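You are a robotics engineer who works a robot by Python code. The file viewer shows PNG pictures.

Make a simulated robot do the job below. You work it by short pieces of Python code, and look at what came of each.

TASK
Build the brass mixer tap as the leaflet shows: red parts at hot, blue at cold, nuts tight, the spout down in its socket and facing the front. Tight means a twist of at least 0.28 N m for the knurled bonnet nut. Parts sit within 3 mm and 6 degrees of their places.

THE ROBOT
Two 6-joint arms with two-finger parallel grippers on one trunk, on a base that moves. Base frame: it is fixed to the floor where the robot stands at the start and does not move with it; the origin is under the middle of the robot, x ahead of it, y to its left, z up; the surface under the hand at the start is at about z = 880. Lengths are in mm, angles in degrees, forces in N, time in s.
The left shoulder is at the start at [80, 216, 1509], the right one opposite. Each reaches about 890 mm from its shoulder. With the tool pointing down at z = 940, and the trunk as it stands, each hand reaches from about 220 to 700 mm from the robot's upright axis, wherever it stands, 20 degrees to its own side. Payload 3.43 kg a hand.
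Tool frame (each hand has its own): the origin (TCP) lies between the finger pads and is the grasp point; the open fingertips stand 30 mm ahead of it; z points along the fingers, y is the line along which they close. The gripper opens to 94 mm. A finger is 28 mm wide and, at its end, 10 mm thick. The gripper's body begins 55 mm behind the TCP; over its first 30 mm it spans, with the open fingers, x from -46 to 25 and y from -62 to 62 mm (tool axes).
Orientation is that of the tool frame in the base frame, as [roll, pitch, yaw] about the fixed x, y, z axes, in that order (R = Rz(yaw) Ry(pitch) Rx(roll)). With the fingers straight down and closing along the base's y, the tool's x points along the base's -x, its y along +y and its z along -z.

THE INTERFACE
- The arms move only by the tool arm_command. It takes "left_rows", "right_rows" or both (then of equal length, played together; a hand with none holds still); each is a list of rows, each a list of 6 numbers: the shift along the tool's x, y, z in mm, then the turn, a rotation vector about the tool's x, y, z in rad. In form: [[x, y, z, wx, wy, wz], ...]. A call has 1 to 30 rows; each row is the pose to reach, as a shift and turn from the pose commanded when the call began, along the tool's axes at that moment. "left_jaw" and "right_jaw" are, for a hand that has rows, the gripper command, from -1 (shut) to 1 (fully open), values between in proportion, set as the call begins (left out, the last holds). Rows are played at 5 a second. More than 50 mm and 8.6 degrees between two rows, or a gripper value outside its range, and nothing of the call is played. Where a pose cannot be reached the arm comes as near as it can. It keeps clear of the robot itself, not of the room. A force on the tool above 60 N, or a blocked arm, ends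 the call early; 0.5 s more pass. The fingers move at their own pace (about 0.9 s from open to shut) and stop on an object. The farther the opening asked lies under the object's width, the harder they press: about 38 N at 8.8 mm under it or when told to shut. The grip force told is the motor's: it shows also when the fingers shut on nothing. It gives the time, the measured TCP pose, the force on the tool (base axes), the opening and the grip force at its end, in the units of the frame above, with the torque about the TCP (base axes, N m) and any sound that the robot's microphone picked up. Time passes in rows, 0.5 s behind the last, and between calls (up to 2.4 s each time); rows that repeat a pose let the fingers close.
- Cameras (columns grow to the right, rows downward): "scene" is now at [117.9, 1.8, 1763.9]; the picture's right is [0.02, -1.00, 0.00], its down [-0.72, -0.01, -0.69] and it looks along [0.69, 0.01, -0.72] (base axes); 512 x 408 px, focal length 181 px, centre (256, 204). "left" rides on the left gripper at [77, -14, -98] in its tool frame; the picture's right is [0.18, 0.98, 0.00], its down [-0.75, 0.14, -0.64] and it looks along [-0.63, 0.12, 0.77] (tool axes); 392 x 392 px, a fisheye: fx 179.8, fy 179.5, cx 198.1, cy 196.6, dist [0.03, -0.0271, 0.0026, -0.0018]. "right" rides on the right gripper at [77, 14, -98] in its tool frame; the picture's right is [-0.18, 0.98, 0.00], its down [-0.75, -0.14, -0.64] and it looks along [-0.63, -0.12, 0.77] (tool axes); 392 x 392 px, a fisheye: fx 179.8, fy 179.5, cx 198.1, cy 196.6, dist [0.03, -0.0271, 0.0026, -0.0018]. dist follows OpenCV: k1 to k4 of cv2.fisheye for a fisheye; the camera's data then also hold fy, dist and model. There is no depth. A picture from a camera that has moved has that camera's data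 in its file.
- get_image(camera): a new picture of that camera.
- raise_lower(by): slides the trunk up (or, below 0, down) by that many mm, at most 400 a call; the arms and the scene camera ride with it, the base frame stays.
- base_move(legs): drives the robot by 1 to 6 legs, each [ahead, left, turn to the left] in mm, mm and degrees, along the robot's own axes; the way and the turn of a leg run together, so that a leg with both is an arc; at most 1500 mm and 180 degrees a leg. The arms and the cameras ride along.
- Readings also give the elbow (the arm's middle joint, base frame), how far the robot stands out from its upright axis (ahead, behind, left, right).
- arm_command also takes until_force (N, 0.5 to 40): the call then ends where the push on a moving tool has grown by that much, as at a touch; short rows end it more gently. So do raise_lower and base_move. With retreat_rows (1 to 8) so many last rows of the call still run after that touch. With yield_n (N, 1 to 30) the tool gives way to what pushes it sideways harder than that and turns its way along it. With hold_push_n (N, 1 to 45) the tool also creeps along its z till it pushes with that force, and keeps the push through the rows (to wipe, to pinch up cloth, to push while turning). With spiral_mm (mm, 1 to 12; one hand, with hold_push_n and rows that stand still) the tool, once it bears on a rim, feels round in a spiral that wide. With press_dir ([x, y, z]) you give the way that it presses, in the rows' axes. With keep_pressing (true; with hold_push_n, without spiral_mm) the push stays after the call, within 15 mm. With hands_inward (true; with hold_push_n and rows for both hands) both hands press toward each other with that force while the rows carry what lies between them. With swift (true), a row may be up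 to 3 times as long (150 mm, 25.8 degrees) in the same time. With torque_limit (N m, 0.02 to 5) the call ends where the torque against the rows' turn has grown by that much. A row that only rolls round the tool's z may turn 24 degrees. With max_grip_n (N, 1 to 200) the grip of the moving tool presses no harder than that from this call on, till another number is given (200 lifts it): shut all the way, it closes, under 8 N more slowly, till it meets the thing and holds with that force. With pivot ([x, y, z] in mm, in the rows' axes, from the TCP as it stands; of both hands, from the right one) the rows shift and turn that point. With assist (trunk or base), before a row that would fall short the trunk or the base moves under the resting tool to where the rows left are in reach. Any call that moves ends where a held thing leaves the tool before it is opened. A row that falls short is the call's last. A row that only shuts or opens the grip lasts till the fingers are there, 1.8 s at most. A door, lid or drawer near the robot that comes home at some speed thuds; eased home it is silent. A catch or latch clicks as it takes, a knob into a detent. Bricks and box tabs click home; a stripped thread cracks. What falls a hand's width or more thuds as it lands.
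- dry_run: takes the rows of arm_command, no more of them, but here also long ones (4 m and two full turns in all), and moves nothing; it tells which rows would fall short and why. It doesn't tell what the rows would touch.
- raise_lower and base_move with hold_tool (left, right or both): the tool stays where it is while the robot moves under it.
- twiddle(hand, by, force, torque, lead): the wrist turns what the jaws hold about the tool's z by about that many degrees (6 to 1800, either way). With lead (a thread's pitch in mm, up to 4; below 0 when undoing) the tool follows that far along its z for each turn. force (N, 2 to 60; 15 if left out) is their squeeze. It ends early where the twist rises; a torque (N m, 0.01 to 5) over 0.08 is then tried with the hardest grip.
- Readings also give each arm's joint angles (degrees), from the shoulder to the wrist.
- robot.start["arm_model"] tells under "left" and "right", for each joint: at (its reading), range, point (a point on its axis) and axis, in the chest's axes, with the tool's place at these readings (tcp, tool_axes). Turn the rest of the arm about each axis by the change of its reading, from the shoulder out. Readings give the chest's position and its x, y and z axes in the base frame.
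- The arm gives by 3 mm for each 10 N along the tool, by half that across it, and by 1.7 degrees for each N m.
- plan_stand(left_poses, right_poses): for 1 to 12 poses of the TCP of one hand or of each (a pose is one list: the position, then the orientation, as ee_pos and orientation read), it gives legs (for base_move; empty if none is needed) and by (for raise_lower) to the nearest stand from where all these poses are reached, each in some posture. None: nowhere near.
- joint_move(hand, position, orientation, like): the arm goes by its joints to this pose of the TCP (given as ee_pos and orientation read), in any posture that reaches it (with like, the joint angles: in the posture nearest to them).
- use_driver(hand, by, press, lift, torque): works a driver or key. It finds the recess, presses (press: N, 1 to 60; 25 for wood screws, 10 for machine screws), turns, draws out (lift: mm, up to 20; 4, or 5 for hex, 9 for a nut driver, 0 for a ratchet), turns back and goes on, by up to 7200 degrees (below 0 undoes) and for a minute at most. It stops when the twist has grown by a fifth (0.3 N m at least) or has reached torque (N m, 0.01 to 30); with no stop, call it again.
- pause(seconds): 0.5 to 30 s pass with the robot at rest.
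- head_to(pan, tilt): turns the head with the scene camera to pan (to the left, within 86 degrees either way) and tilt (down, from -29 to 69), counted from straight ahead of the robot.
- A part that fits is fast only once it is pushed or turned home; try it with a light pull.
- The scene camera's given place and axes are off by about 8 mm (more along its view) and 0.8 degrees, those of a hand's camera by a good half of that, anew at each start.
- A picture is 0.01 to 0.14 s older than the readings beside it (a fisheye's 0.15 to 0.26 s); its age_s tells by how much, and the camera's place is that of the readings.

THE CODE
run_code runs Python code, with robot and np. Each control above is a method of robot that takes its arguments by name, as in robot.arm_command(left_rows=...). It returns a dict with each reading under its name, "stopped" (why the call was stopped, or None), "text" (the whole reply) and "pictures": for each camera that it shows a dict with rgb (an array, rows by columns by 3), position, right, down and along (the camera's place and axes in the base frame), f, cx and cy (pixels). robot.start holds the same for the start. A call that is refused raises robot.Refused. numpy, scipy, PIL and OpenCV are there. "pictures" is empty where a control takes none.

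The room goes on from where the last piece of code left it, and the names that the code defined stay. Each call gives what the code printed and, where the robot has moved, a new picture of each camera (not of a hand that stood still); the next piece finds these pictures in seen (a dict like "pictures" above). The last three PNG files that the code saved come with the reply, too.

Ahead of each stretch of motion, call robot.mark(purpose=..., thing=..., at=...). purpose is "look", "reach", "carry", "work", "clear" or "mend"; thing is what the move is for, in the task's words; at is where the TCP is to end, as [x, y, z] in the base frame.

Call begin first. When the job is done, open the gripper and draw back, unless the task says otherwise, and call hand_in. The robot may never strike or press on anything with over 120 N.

Request:
begin()

```text
The code runs in /workdir/runs/start0.
time: 0.0
left_ee_pos: [598.1, 224.7, 1071.2]
left_orientation: [-180.0, 0.0, 180.0]
left_ft_force: [0.3, -0.3, 0.3]
left_ft_torque: [-0.02, -0.02, 0.01]
left_grip_width: 93.9
left_grip_force: 0.1
left_joint angles: [1.0, 28.4, 0.0, 80.6, 0.0, -109.0, -1.0]
left_elbow: [285.2, 218.7, 1206.5]
right_ee_pos: [596.5, -225.7, 1099.6]
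right_orientation: [-180.0, 0.0, -180.0]
right_ft_force: [0.2, -0.6, -0.4]
right_ft_torque: [0.03, -0.01, 0.03]
right_grip_width: 94.1
right_grip_force: 0.1
right_joint angles: [1.1, 29.6, 0.0, 84.0, 0.0, -113.6, -1.1]
right_elbow: [291.0, -221.6, 1211.7]
trunk travel left (down, up): [-840.0, 0.0]
robot x, y, heading: [0.1, 3.3, 0.1]
stands out: [644.0, 332.0, 304.0, 305.0]
chest position: [0.8, 1.0, 1509.0]
chest axes: [[1.0, 0.0, -0.0003], [0.0, 1.0, 0.0], [0.0003, 0.0, 1.0]]
head pan, tilt: [1.2, 46.4]
at 0 s; pictures: scene, right, left
```

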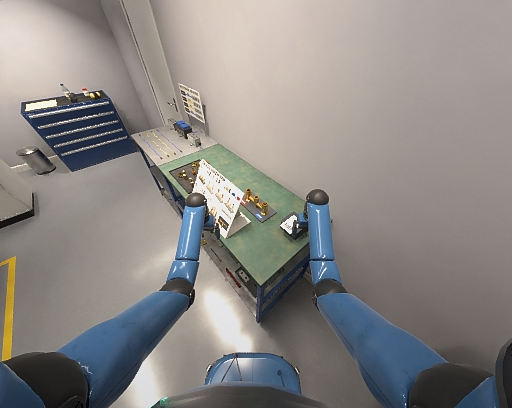

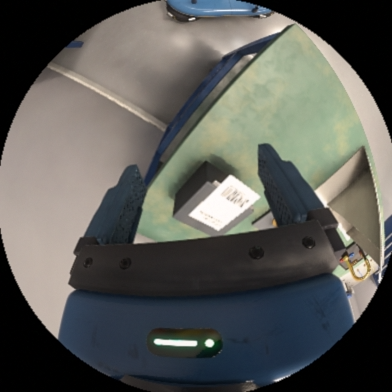

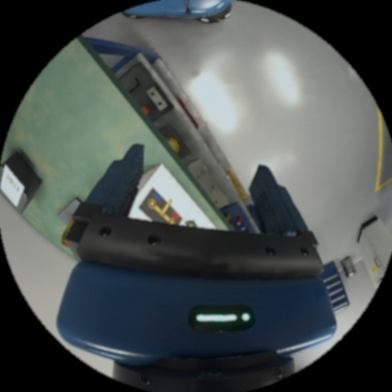

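```python
from PIL import Image
import cv2
print(robot.start.keys())
P=robot.start['pictures']
for k,v in P.items():
    print(k,{a:b for a,b in v.items() if a!='rgb'})
def crop(pic,box,s,name):
    im=Image.fromarray(pic['rgb'] if isinstance(pic,dict) else pic).crop(box)
    im=im.resize((int(im.width*s),int(im.height*s)),Image.BICUBIC); im.save(name)
crop(P['scene'],(120,90,340,330),5,'a.png')
crop(P['scene'],(160,140,310,250),8,'b.png')
print(robot.start['arm_model'])
print([m for m in dir(robot) if not m.startswith('_')])
```

```text
dict_keys(['stopped', 'text', 'time', 'left_ee_pos', 'left_orientation', 'left_ft_force', 'left_ft_torque', 'left_grip_width', 'left_grip_force', 'left_joint angles', 'left_elbow', 'right_ee_pos', 'right_orientation', 'right_ft_force', 'right_ft_torque', 'right_grip_width', 'right_grip_force', 'right_joint angles', 'right_elbow', 'trunk travel left (down, up)', 'robot x, y, heading', 'stands out', 'chest position', 'chest axes', 'head pan, tilt', 'pictures', 'arm_model'])
scene {'position': array([ 117.9,    1.8, 1763.9]), 'right': array([ 0.0205, -0.9998,  0.    ]), 'down': array([-0.7244, -0.0149, -0.6892]), 'along': array([ 0.6891,  0.0142, -0.7245]), 'f': 180.6, 'cx': 256.0, 'cy': 204.0, 'age_s': 0.026}
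right {'position': array([ 519.6, -210.6, 1196.8]), 'right': array([ 1.832e-01,  9.831e-01, -1.000e-04]), 'down': array([ 0.7531, -0.1402,  0.6428]), 'along': array([ 0.6319, -0.1179, -0.7661]), 'f': 179.8, 'cx': 198.1, 'cy': 196.6, 'fy': 179.5, 'dist': array([ 0.03  , -0.0271,  0.0026, -0.0018]), 'model': 'fisheye', 'age_s': 0.233}
left {'position': array([ 521.2,  210. , 1167.8]), 'right': array([-1.839e-01,  9.829e-01, -1.000e-04]), 'down': array([0.7539, 0.1412, 0.6417]), 'along': array([ 0.6307,  0.118 , -0.767 ]), 'f': 179.8, 'cx': 198.1, 'cy': 196.6, 'fy': 179.5, 'dist': array([ 0.03  , -0.0271,  0.0026, -0.0018]), 'model': 'fisheye', 'age_s': 0.183}
{'left': {'at': [0.96, 28.41, 0.0, 80.62, 0.0, -109.03, -0.96], 'range': [[-107.0, 107.0], [-66.0, 124.0], [0.0, 0.0], [2.0, 147.0], [-164.0, 164.0], [-115.0, 115.0], [-172.0, 172.0]], 'point': [[79.5, 215.6, 102.1], [79.6, 215.6, 0.2], [131.3, 216.5, -95.4], [284.6, 219.1, -300.9], [392.7, 220.9, -302.7], [596.8, 224.3, -232.2], [596.8, 224.3, -302.2]], 'axis': [[-0.0003, 0.0, 1.0], [0.0167, -0.9999, 0.0], [0.0, 0.0, 0.0], [0.0167, -0.9999, 0.0], [-0.9451, -0.0158, -0.3263], [0.0167, -0.9999, 0.0], [-0.0004, 0.0, 1.0]], 'slides': [False, False, False, False, False, False, False], 'tcp': [596.9, 224.3, -437.2], 'tool_axes': [[-1.0, 0.0, -0.0004], [0.0, 1.0, 0.0], [0.0004, 0.0, -1.0]]}, 'right': {'at': [1.07, 29.58, 0.0, 84.03, -0.01, -113.62, -1.07], 'range': [[-107.0, 107.0], [-66.0, 124.0], [0.0, 0.0], [2.0, 147.0], [-164.0, 164.0], [-115.0, 115.0], [-172.0, 172.0]], 'point': [[79.5, -215.6, 102.1], [79.6, -215.6, 0.2], [133.3, -216.6, -94.3], [290.7, -219.6, -296.6], [398.6, -221.6, -289.8], [596.4, -225.2, -203.2], [596.5, -225.2, -273.2]], 'axis': [[0.0003, 0.0, -1.0], [-0.0186, -0.9998, 0.0], [0.0, 0.0, 0.0], [-0.0186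, -0.9998, 0.0], [0.916, -0.017, 0.4009], [-0.0186, -0.9998, 0.0001], [0.0003, -0.0001, -1.0]], 'slides': [False, False, False, False, False, False, False], 'tcp': [596.5, -225.3, -408.2], 'tool_axes': [[-1.0, 0.0, -0.0003], [0.0, 1.0, -0.0001], [0.0003, -0.0001, -1.0]]}}
['Refused', 'start']
at 0 s; pictures: a.png, b.png
```

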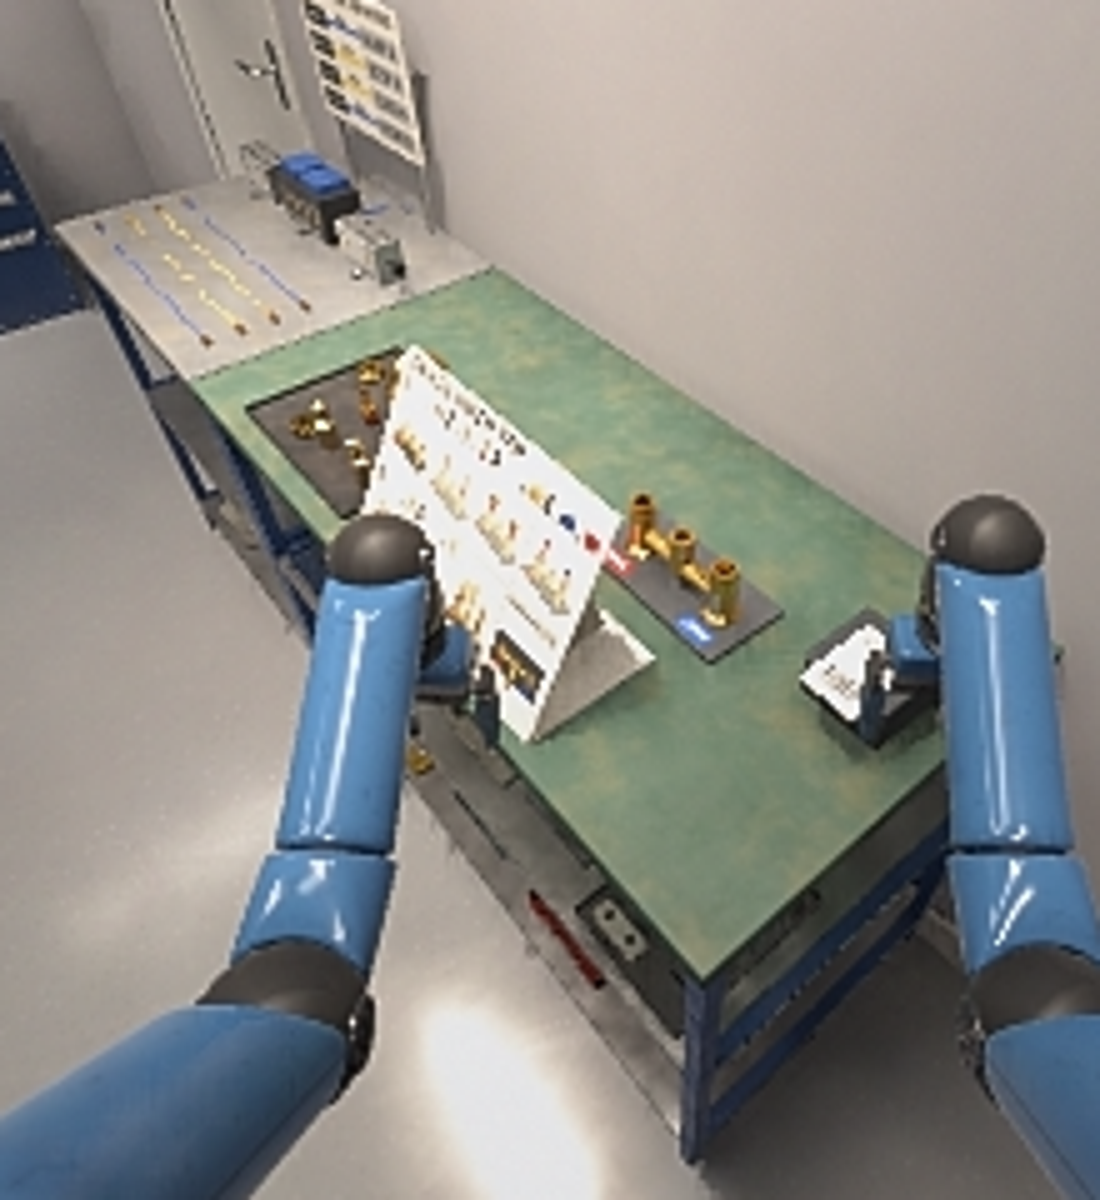

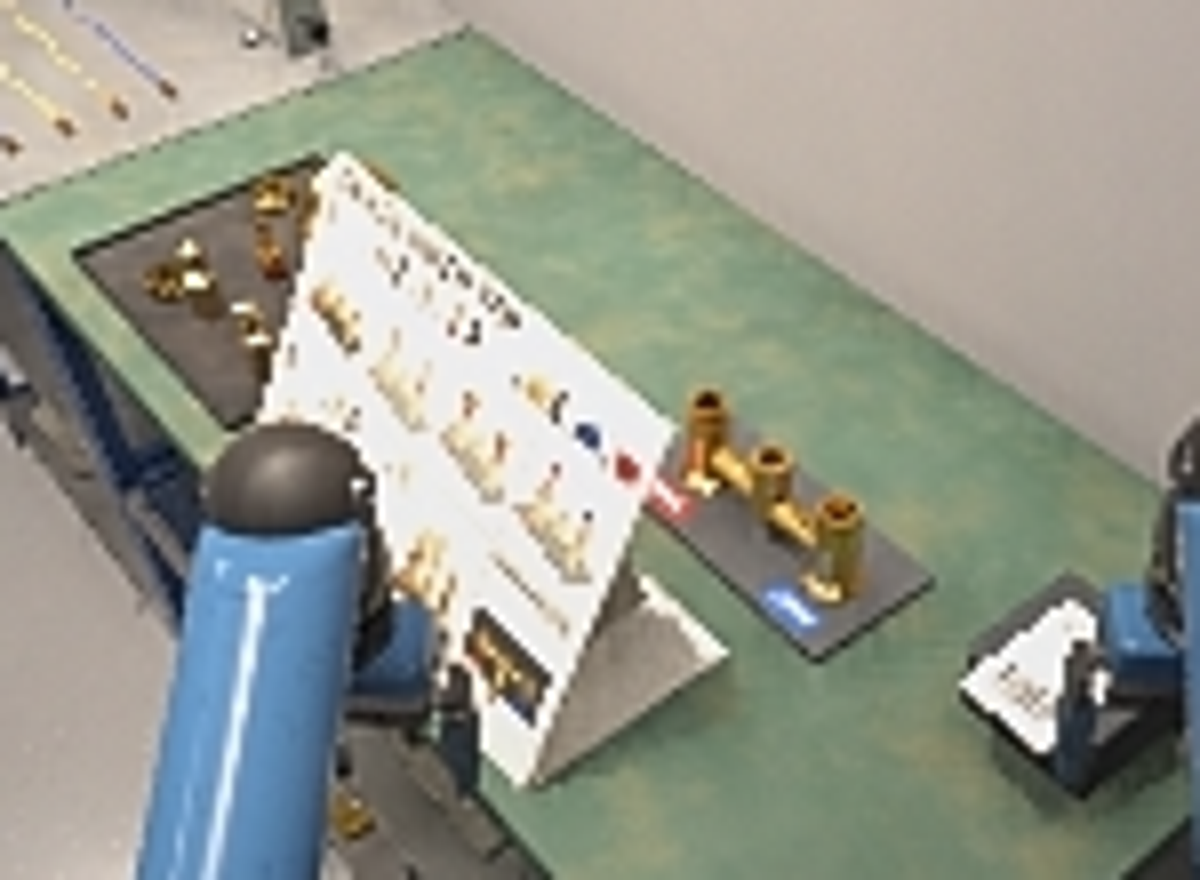

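```python
from scipy.spatial.transform import Rotation as Rot
np.set_printoptions(precision=1,suppress=True,linewidth=150)
def ray(pic,u,v):
    if pic.get('model')=='fisheye':
        K=np.array([[pic['f'],0,pic['cx']],[0,pic['fy'],pic['cy']],[0,0,1.]])
        xd=(u-pic['cx'])/pic['f']; yd=(v-pic['cy'])/pic['fy']; td=np.hypot(xd,yd); k=pic['dist']; t=td
        for _ in range(20):
            f=t*(1+k[0]*t**2+k[1]*t**4+k[2]*t**6+k[3]*t**8)-td
            df=1+3*k[0]*t**2+5*k[1]*t**4+7*k[2]*t**6+9*k[3]*t**8
            t-=f/df
        d=np.array([np.sin(t)*xd/max(td,1e-9),np.sin(t)*yd/max(td,1e-9),np.cos(t)])
    else:
        d=np.array([(u-pic['cx'])/pic['f'],(v-pic['cy'])/pic['f'],1.])
    w=d[0]*np.array(pic['right'])+d[1]*np.array(pic['down'])+d[2]*np.array(pic['along'])
    return np.array(pic['position'],float),w/np.linalg.norm(w)
def onz(pic,u,v,z):
    o,d=ray(pic,u,v); return o+d*(z-o[2])/d[2]
def proj(pic,p):
    p=np.atleast_2d(np.array(p,float))-np.array(pic['position'])
    x=p@np.array(pic['right']);y=p@np.array(pic['down']);z=p@np.array(pic['along'])
    if pic.get('model')=='fisheye':
        r=np.hypot(x,y);t=np.arctan2(r,z);k=pic['dist']
        td=t*(1+k[0]*t**2+k[1]*t**4+k[2]*t**6+k[3]*t**8)
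        out=np.c_[pic['cx']+pic['f']*td*x/np.maximum(r,1e-9),pic['cy']+pic['fy']*td*y/np.maximum(r,1e-9)]
    else:
        out=np.c_[pic['cx']+pic['f']*x/z,pic['cy']+pic['f']*y/z]
    return out[0] if len(out)==1 else out
def tri(obs):
    A=np.zeros((3,3));b=np.zeros(3)
    for pic,u,v in obs:
        o,d=ray(pic,u,v);M=np.eye(3)-np.outer(d,d);A+=M;b+=M@o
    p=np.linalg.solve(A,b)
    return p,[float(np.linalg.norm(proj(pic,p)-[u,v]).round(2)) for pic,u,v in obs]
S0=P['scene']
def a2(u,v): return (120+u/5,90+v/5)
for n,(u,v) in dict(corner=(706,980),farleft=(190,380),farback=(493,266),right=(945,765),backR=(925,560),easelR=(528,741),easelRB=(655,658),plateFR=(712,660),plateBR=(785,612),tray1=(245,408),tray2=(400,347),tray3=(345,518),benchL=(55,225)).items():
    print(n,onz(S0,*a2(u,v),880))
print('leg',onz(S0,*a2(692,1162),0))
for z in (1050,1100,1150,1200):
    print(z,onz(S0,*a2(622,518),z),onz(S0,*a2(413,345),z))
```

```text
corner [425.3 -16.4 880. ]
farleft [1384.5  855.8  880. ]
farback [1784.8  407.9  880. ]
right [ 663.1 -284.   880. ]
backR [ 984.3 -315.   880. ]
easelR [684.9 187.5 880. ]
easelRB [807.8  46.9 880. ]
plateFR [806.2 -23.5 880. ]
plateBR [ 886.4 -118.2  880. ]
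tray1 [1308.3  735.1  880. ]
tray2 [1491.9  524.7  880. ]
tray3 [1051.4  500.   880. ]
benchL [1941.9 1366.2  880. ]
leg [439.5 -11.5   0. ]
1050 [ 878.4   84.4 1050. ] [1233.1  406.7 1050. ]
1100 [ 825.1   78.7 1100. ] [1155.   378.4 1100. ]
1150 [ 771.9   72.9 1150. ] [1076.9  350.  1150. ]
1200 [ 718.6   67.1 1200. ] [ 998.8  321.6 1200. ]
at 0 s; pictures: none, as the robot has not moved
```

```python
crop(P['right'],(0,0,392,392),3,'a.png')
crop(P['left'],(0,0,392,392),3,'b.png')
crop(P['scene'],(0,0,512,408),2.5,'c.png')
for z in (100,200,300,400): print(z,onz(S0,252,353,z),onz(S0,208,368,z),onz(S0,298,372,z))
```

```text
100 [235.   32.7 100. ] [149.7 330.1 100. ] [ 142.3 -281.1  100. ]
200 [228.   30.9 200. ] [147.8 310.3 200. ] [ 140.8 -264.1  200. ]
300 [220.9  29.  300. ] [145.9 290.6 300. ] [ 139.3 -247.1  300. ]
400 [213.9  27.2 400. ] [144.  270.9 400. ] [ 137.9 -230.1  400. ]
at 0 s; pictures: a.png, b.png, c.png
```

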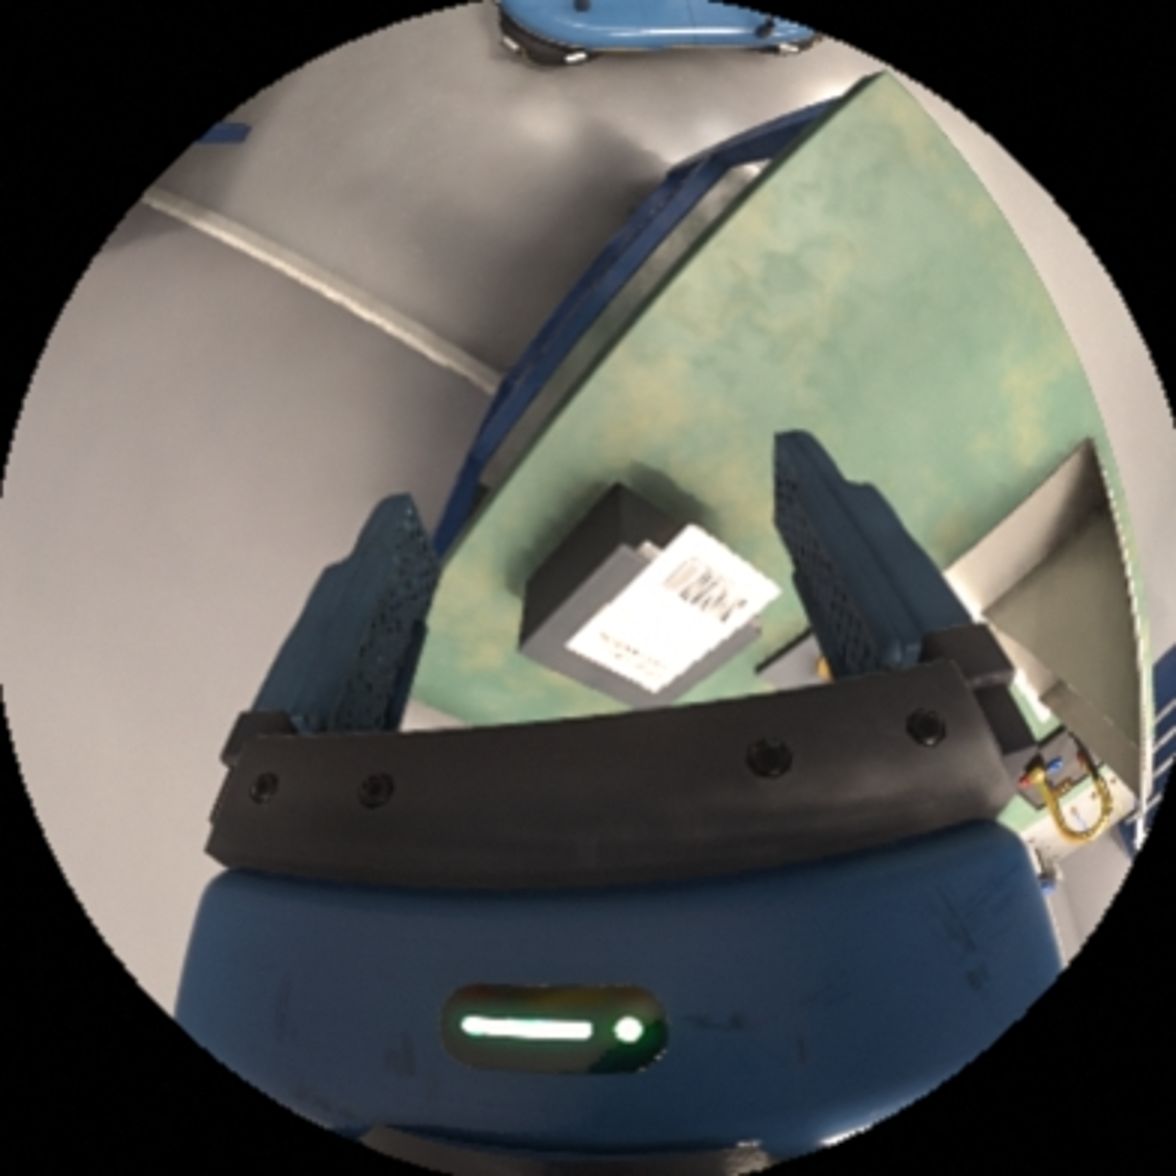

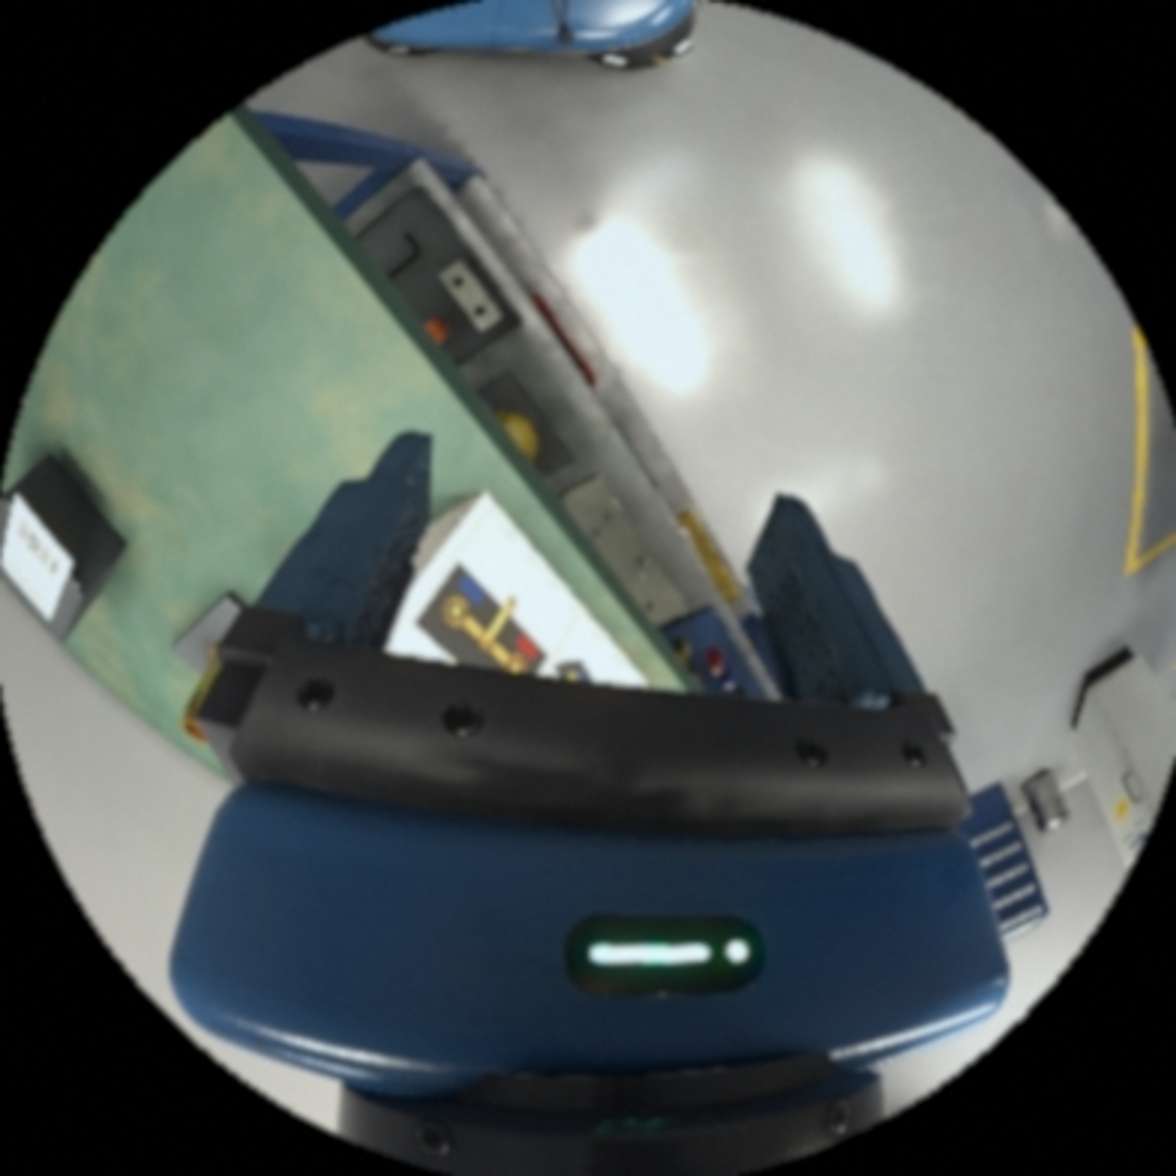

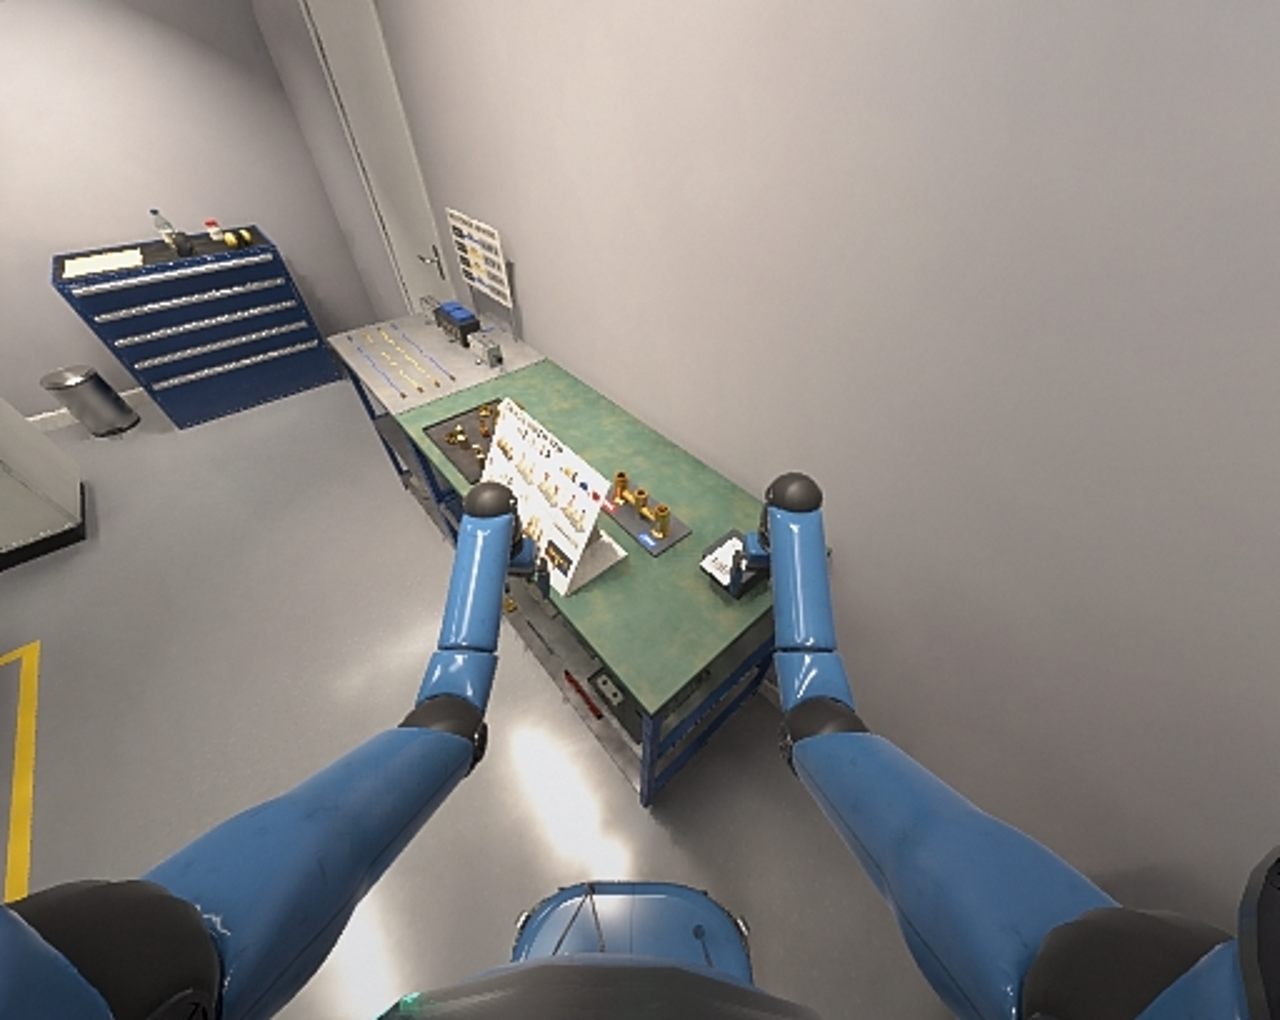

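```python
from scipy.optimize import least_squares
from scipy.spatial.transform import Slerp
HB=-47.7; OB=np.array([425.,-16.,0]); RB=Rot.from_euler('z',HB,degrees=True).as_matrix()
def toB(p): return RB.T@(np.array(p,float)-OB)
def toW(p): return RB@np.array(p,float)+OB
def picB(pic):
    q=dict(pic); q['position']=toB(pic['position'])
    for k in('right','down','along'): q[k]=RB.T@np.array(pic[k])
    return q
def Rz(a): return Rot.from_euler('z',a,degrees=True).as_matrix()
def Ry(a): return Rot.from_euler('y',a,degrees=True).as_matrix()
def Rx(a): return Rot.from_euler('x',a,degrees=True).as_matrix()
DOWN=np.diag([-1.,1,-1])
def ori(yaw=0,pitch=0,roll=0): return Rz(yaw)@Ry(-pitch)@Rx(roll)@DOWN   # bench frame; pitch>0 = fingers forward
ST=robot.start
def upd(r):
    global ST
    ST=r; return r
def pose(h,r=None):
    r=r or ST
    return toB(r[h+'_ee_pos']),RB.T@Rot.from_euler('xyz',r[h+'_orientation'],degrees=True).as_matrix()
def ypr(R):
    e=Rot.from_matrix(R@DOWN).as_euler('ZYX',degrees=True); return np.array([e[0],-e[1],e[2]])
def base(r=None):
    r=r or ST; x,y,h=r['robot x, y, heading']; p=toB([x,y,0]); return np.array([p[0],p[1],h-HB])
def show(r=None,hs=('left','right')):
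    r=r or ST
    print('t',r['time'],'stopped',r['stopped'],'base',base(r),'chest z',r['chest position'][2])
    for h in hs:
        p,R=pose(h,r)
        print(h,p,ypr(R),'F',RB.T@np.array(r[h+'_ft_force']),'T',np.round(RB.T@np.array(r[h+'_ft_torque']),2).tolist(),'w',r[h+'_grip_width'],r[h+'_grip_force'],'q',r[h+'_joint angles'])
AM=robot.start['arm_model']
def chest(r=None):
    r=r or ST
    return toB(r['chest position']),RB.T@np.array(r['chest axes']).T
def fk(h,q,ch=None):
    m=AM[h]; c,C=ch or chest(); R=np.eye(3); t=np.zeros(3); pts=[]
    for i in range(7):
        p=np.array(m['point'][i]); a=np.array(m['axis'][i])
        pts.append(R@p+t)
        Ri=Rot.from_rotvec(a*np.radians(q[i]-m['at'][i])).as_matrix()
        t=t+R@(p-Ri@p); R=R@Ri
    return c+C@(R@np.array(m['tcp'])+t),C@R@np.array(m['tool_axes']).T,[c+C@p for p in pts]
def ik(h,p,R,q0=None,ch=None):
    q0=np.array(ST[h+'_joint angles'] if q0 is None else q0,float); idx=[0,1,3,4,5,6]
    rg=np.array(AM[h]['range'])[idx]
    def f(x):
        q=np.zeros(7); q[idx]=x; pp,RR,_=fk(h,q,ch)
        return np.r_[pp-p,200*Rot.from_matrix(RR@R.T).as_rotvec()]
    s=least_squares(f,np.clip(q0[idx],rg[:,0]+.01,rg[:,1]-.01),bounds=(rg[:,0],rg[:,1]))
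    q=np.zeros(7); q[idx]=s.x
    return q,float(np.linalg.norm(s.fun))
def path(p0,R0,wps,v=40,w=7.5,blend=40,acc=3):
    """smooth list of poses through waypoints (corners rounded), <=v mm and w deg a row"""
    Ps=[np.array(p0,float)]+[np.array(a,float) for a,_ in wps]; Rs=[R0]+[b for _,b in wps]
    L=[max(np.linalg.norm(Ps[i+1]-Ps[i])/v,np.degrees(Rot.from_matrix(Rs[i].T@Rs[i+1]).magnitude())/w,1e-3) for i in range(len(wps))]
    S=np.r_[0,np.cumsum(L)]; sl=Slerp(S,Rot.from_matrix(np.array(Rs))); Ps=np.array(Ps)
    lin=lambda s: np.array([np.interp(s,S,Ps[:,k]) for k in range(3)])
    def at(s):
        for i in range(1,len(wps)):
            b=min(blend/v,L[i-1]/2,L[i]/2)
            if abs(s-S[i])<b:
                t=(s-S[i]+b)/(2*b)
                A=sl(S[i]-b+t*b);Bq=sl(S[i]+t*b)
                return (1-t)**2*lin(S[i]-b)+2*t*(1-t)*Ps[i]+t*t*lin(S[i]+b),(A*Rot.from_rotvec(t*(A.inv()*Bq).as_rotvec())).as_matrix()
        return lin(s),sl(min(s,S[-1])).as_matrix()
    n=1
    while True:
        k=np.arange(n); sp=np.minimum(1,np.minimum((k+1)/acc,(n-k-.3)/acc))
        if sp.sum()>=S[-1]: break
        n+=1
    return [at(s) for s in np.cumsum(sp)/sp.sum()*S[-1]]
def rows_of(p0,R0,poses): return [list(map(float,np.r_[R0.T@(p-p0),Rot.from_matrix(R0.T@R).as_rotvec()])) for p,R in poses]
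def mark(purpose,thing,at): robot.mark(purpose=purpose,thing=thing,at=[round(float(x),1) for x in toW(at)])
def go(left=None,right=None,ljaw=None,rjaw=None,dry=False,v=40,w=7.5,blend=40,hold=0,**kw):
    a={}
    for h,wp in(('left',left),('right',right)):
        if wp is not None:
            p0,R0=pose(h); a[h+'_rows']=rows_of(p0,R0,path(p0,R0,wp,v,w,blend))
    n=max(len(x) for x in a.values())+hold
    for k in a: a[k]=a[k]+[a[k][-1]]*(n-len(a[k]))
    if dry: print(n,robot.dry_run(**a)['text']); return
    if ljaw is not None: a['left_jaw']=float(np.clip(ljaw/47-1,-1,1))
    if rjaw is not None: a['right_jaw']=float(np.clip(rjaw/47-1,-1,1))
    r=upd(robot.arm_command(**a,**kw)); show(r,[h for h in('left','right') if h+'_rows' in a]); return r
show()
B0={k:picB(v) for k,v in P.items()}
print('spout top',tri([(B0['scene'],*a2(438,360)),(B0['right'],1085/3,838/3)]))
print('corner',tri([(B0['scene'],*a2(706,980)),(B0['right'],884/3,72/3),(B0['left'],232/3,108/3)]))
print('easelR',tri([(B0['scene'],*a2(528,741)),(B0['right'],1092/3,438/3),(B0['left'],488/3,492/3)]))
print('plateBR',tri([(B0['scene'],*a2(785,612)),(B0['right'],756/3,670/3),(B0['left'],174/3,645/3)]))
print('easel top R',tri([(B0['scene'],*a2(622,518)),(B0['right'],1142/3,800/3)]))
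print('easel top L',tri([(B0['scene'],*a2(413,345)),(B0['right'],1137/3,848/3)]))
b=base(); Rb=Rz(b[2]); bp=np.array([b[0],b[1],0])
tl=bp+Rb@np.array([620,220,1215]); tr=bp+Rb@np.array([620,-220,1170])
go(left=[(tl,ori(b[2],35))],right=[(tr,ori(b[2],42))],dry=True)
print(ik('left',tl,ori(b[2],35)),ik('right',tr,ori(b[2],42)))
```

```text
t 0.0 stopped None base [-300.2 -301.3   47.8] chest z 1509.0
left [ -61.5  290.  1071.2] [47.7 -0.  -0. ] F [0.4 0.  0.3] T [0.0, -0.03, 0.01] w 93.9 0.1 q [1.0, 28.4, 0.0, 80.6, 0.0, -109.0, -1.0]
right [ 270.5  -14.3 1099.6] [47.7 -0.  -0. ] F [ 0.6 -0.3 -0.4] T [0.03, 0.02, 0.03] w 94.1 0.1 q [1.1, 29.6, 0.0, 84.0, 0.0, -113.6, -1.1]
spout top (array([ 244.2,  827.5, 1052.6]), [0.89, 1.48])
corner (array([ 11.1,   9.2, 855.5]), [1.2, 4.13, 6.89])
easelR (array([ 32.1, 328.1, 881.9]), [1.44, 1.24, 3.03])
plateBR (array([395. , 270. , 885.2]), [1.63, 2.96, 1.23])
easel top R (array([ 178.9,  329.8, 1136. ]), [0.41, 1.13])
easel top L (array([ 182.6,  764.7, 1126.2]), [0.07, 0.12])
8 every row is in reach
(array([  1. ,  21.9,   0. , 112.6,   0.5, -99.5,  -0.7]), 3.6791197097871984e-13) (array([  0.2,  14. ,   0. , 111.8,   0.2, -83.8,  -0.2]), 1.289699056424298e-13)
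at 0 s; pictures: scene
```

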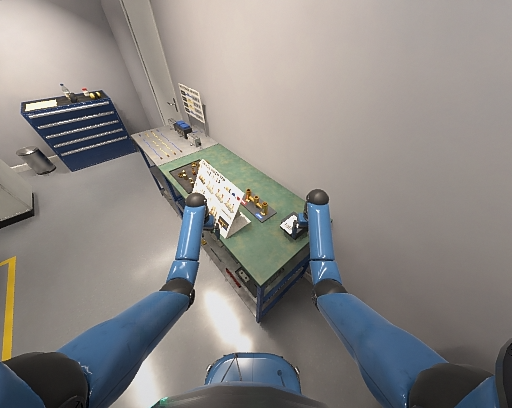

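```python
tl=bp+Rb@np.array([620,220,1200]); tr=bp+Rb@np.array([620,-220,1185])
mark('look','leaflet',[60,560,1185])
go(left=[(tl,ori(b[2],30))],right=[(tr,ori(b[2],40))])
def leg_to(v,u,h):
    b=base(); d=Rz(b[2]).T@np.array([v-b[0],u-b[1],0]); t=h-b[2]
    s=1 if abs(t)<1e-3 else np.radians(t)/2/np.sin(np.radians(t)/2)
    d=Rz(-t/2)@d*s
    return [float(d[0]),float(d[1]),float(t)]
lg=leg_to(-560,780,0); print(lg)
r=upd(robot.base_move(legs=[lg])); show(); print(r['text'])
```

```text
t 2.1 stopped None base [-300.2 -301.3   47.8] chest z 1509.0
left [ -46.3  305.3 1197.9] [47.6 29.8  0.2] F [-0.1  0.1 -0.2] T [-0.01, -0.0, 0.01] w 93.9 0.1 q [0.9, 23.3, 0.0, 108.9, 0.2, -102.4, -0.8]
right [ 279.8   10.8 1186.1] [47.7 39.9 -0.3] F [ 0.3 -0.3 -0.4] T [-0.01, -0.01, -0.02] w 94.1 0.1 q [-0.1, 16.6, 0.0, 112.5, -0.2, -89.2, 0.0]
[206.52022410110078, 1126.1814443533353, -47.800000000000004]
t 7.8 stopped None base [-569.6  776.2    0.9] chest z 1507.8
left [  45.8 1009.5 1198. ] [ 1.  29.7  0.1] F [-0.5  0.   0.2] T [0.01, 0.04, 0.0] w 93.9 0.1 q [0.9, 23.4, 0.0, 108.9, 0.3, -102.5, -0.8]
right [  53.9  570.4 1184.8] [ 1.2 39.8 -0.3] F [ 0.5  0.8 -0.3] T [0.03, 0.02, -0.02] w 94.1 0.1 q [-0.1, 16.6, 0.0, 112.4, -0.2, -89.2, -0.1]
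time: 7.8
left_ee_pos: [1202.5, 629.5, 1198.0]
left_orientation: [179.9, 29.7, 133.3]
left_ft_force: [-0.3, 0.4, 0.2]
left_ft_torque: [0.04, 0.02, 0.0]
left_grip_width: 93.9
left_grip_force: 0.1
left_joint angles: [0.9, 23.4, 0.0, 108.9, 0.3, -102.5, -0.8]
left_elbow: [948.8, 887.7, 1192.5]
right_ee_pos: [883.2, 328.0, 1184.8]
right_orientation: [-179.7, 39.8, 133.5]
right_ft_force: [0.9, 0.2, -0.3]
right_ft_torque: [0.04, -0.01, -0.02]
right_grip_width: 94.1
right_grip_force: 0.1
right_joint angles: [-0.1, 16.6, 0.0, 112.4, -0.2, -89.2, -0.1]
right_elbow: [609.7, 620.6, 1171.9]
trunk travel left (down, up): [-840.0, 0.0]
robot x, y, heading: [615.8, 927.7, -46.8]
stands out: [651.0, 342.0, 381.0, 312.0]
chest position: [617.1, 926.1, 1507.8]
chest axes: [[0.6861, -0.7275, -0.0007], [0.7275, 0.6861, -0.0016], [0.0016, 0.0006, 1.0]]
head pan, tilt: [1.2, 46.4]
cut short: leg 1
at 8 s; pictures: scene, right, left
```

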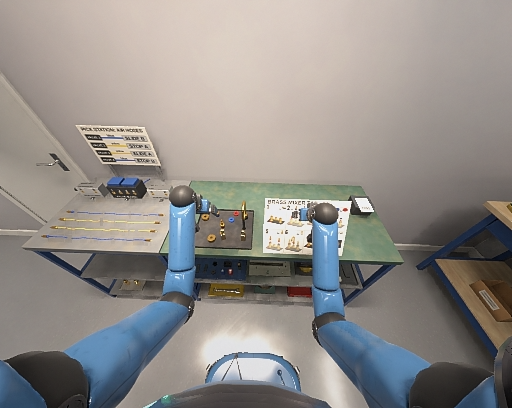

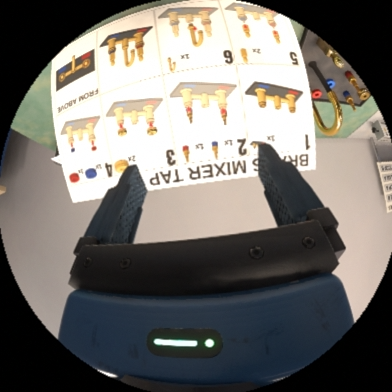

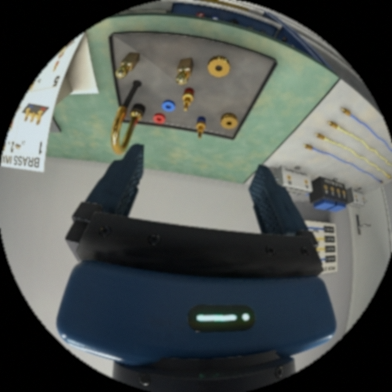

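```python
def snap(cam,n=6):
    ps=[]
    for i in range(n):
        r=robot.get_image(camera=cam); ps.append(r['pictures'][cam])
    q=picB(ps[-1]); q['f32']=np.mean([p['rgb'].astype(np.float32) for p in ps],0); q['rgb']=q['f32'].round().astype(np.uint8)
    if cam!='scene': q['tcp']=pose(cam)
    q['time']=r.get('time')
    return q
def rect(pic,o,ex,ey,W,H,s):
    X,Y=np.meshgrid(np.arange(int(W*s))/s,np.arange(int(H*s))/s)
    pts=np.array(o)+X[...,None]*np.array(ex)+Y[...,None]*np.array(ey)
    uv=(proj(pic,pts.reshape(-1,3))-0.5).reshape(X.shape+(2,)).astype(np.float32)
    return np.clip(cv2.remap(pic.get('f32',pic['rgb']),uv[...,0],uv[...,1],cv2.INTER_LANCZOS4),0,255).astype(np.uint8)
def view(pic,c,half,px=900,up=(0,0,1)):
    """virtual upright pinhole view centred on point c, half = half width in mm at c"""
    c=np.array(c,float); d=c-pic['position']; d/=np.linalg.norm(d)
    ex=np.cross(d,up); ex/=np.linalg.norm(ex); ey=np.cross(d,ex)
    return rect(pic,c-half*ex-half*ey,ex,ey,2*half,2*half,px/2/half)
def save(a,n): Image.fromarray(a).save(n)
R1=snap('right');L1=snap('left');S1=snap('scene')
print(R1['time'],S1['time'])
ey=np.array([32-180,0,880-1136.]);ey/=np.linalg.norm(ey)
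save(rect(R1,np.array([180,780,1136])-ey*15,[0,-1,0],ey,470,325,3.2),'a.png')
save(view(L1,[180,970,900],220,1200),'b.png')
crop(S1,(150,170,410,280),6,'c.png')
```

```text
None None
at 8 s; pictures: a.png, b.png, c.png
```

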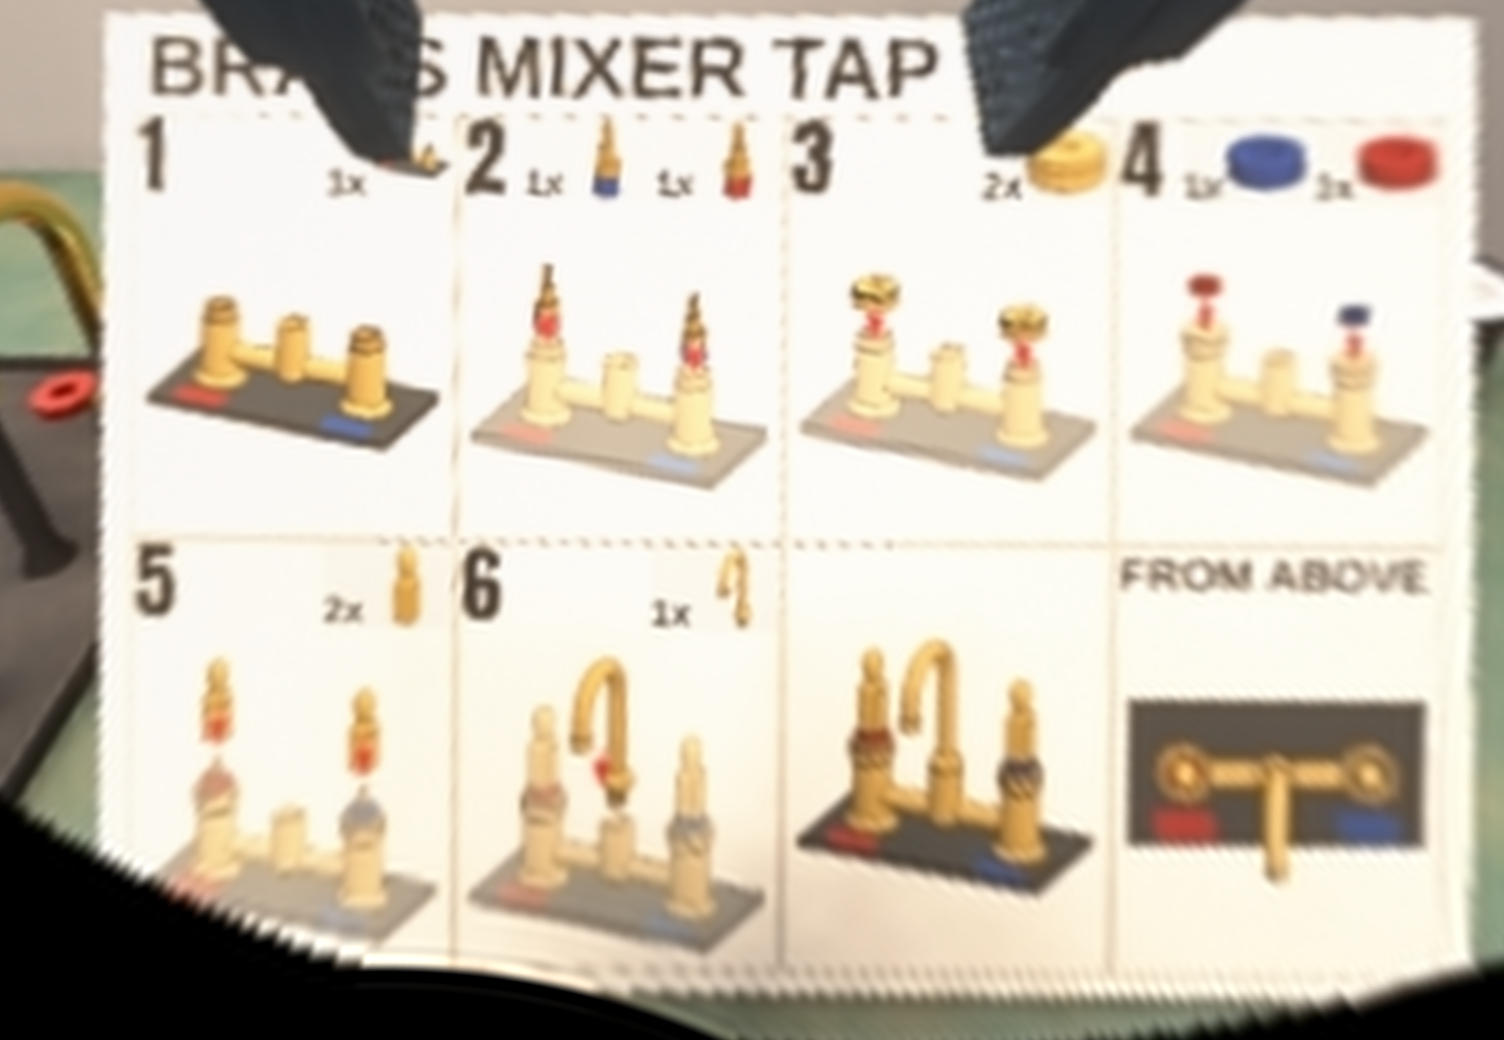

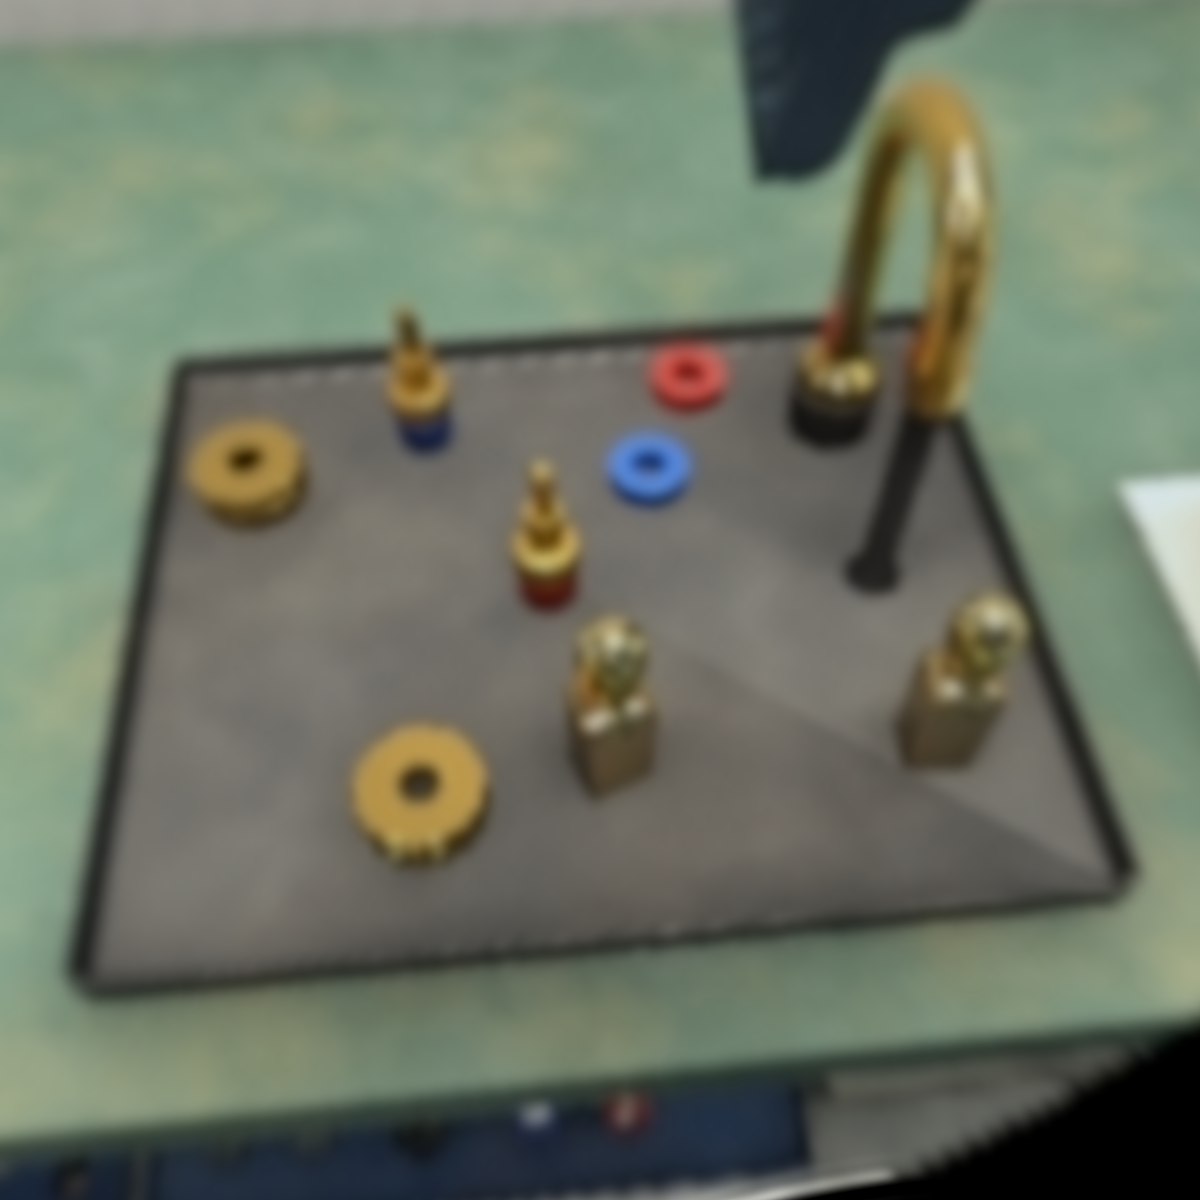

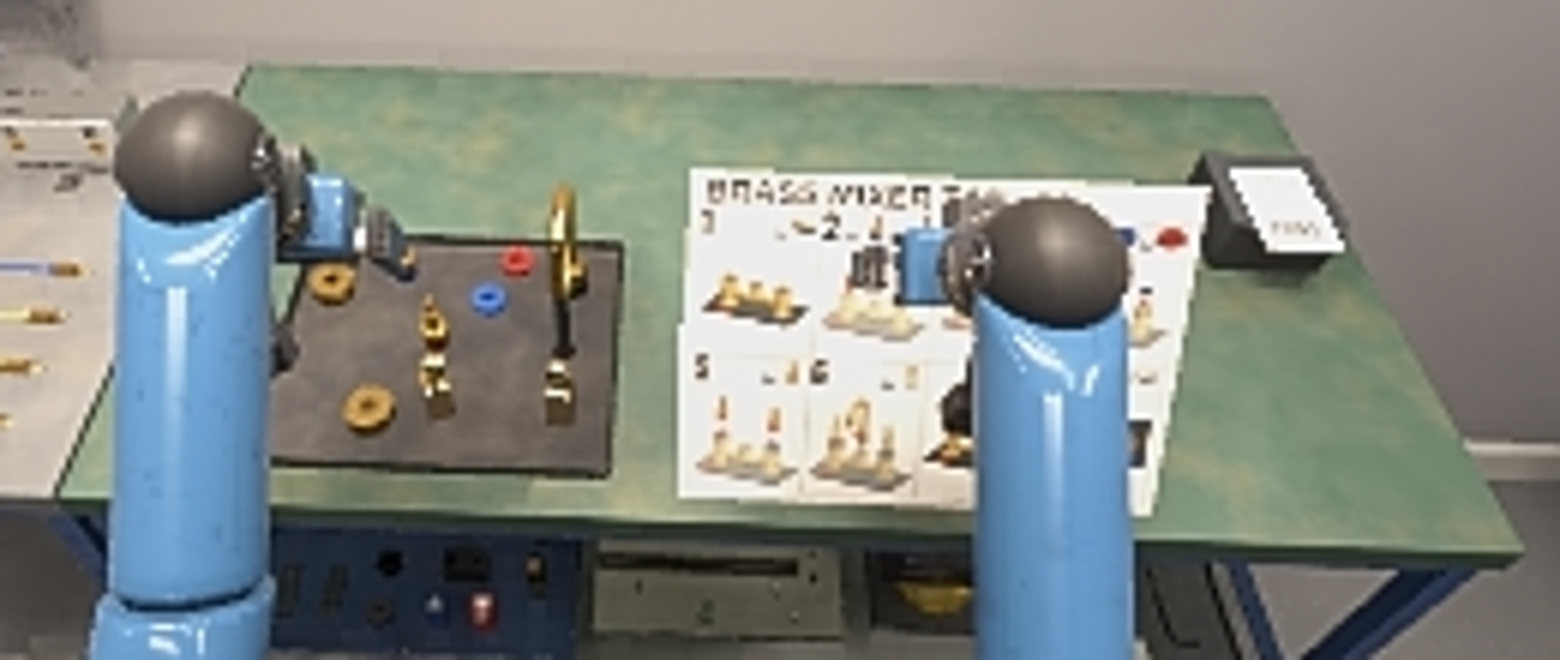

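```python
o=np.array([180,780,1136])-ey*15; ex=np.array([0,-1.,0])
def leaf(x0,y0,x1,y1,s): return rect(R1,o+ex*x0/3.2+ey*y0/3.2,ex,ey,(x1-x0)/3.2,(y1-y0)/3.2,s)
save(leaf(780,600,1450,920,7.5),'a.png')
save(leaf(130,530,800,960,7),'b.png')
save(view(R1,[180,930,930],200,1200),'c.png')
```

```text
at 8 s; pictures: a.png, b.png, c.png
```

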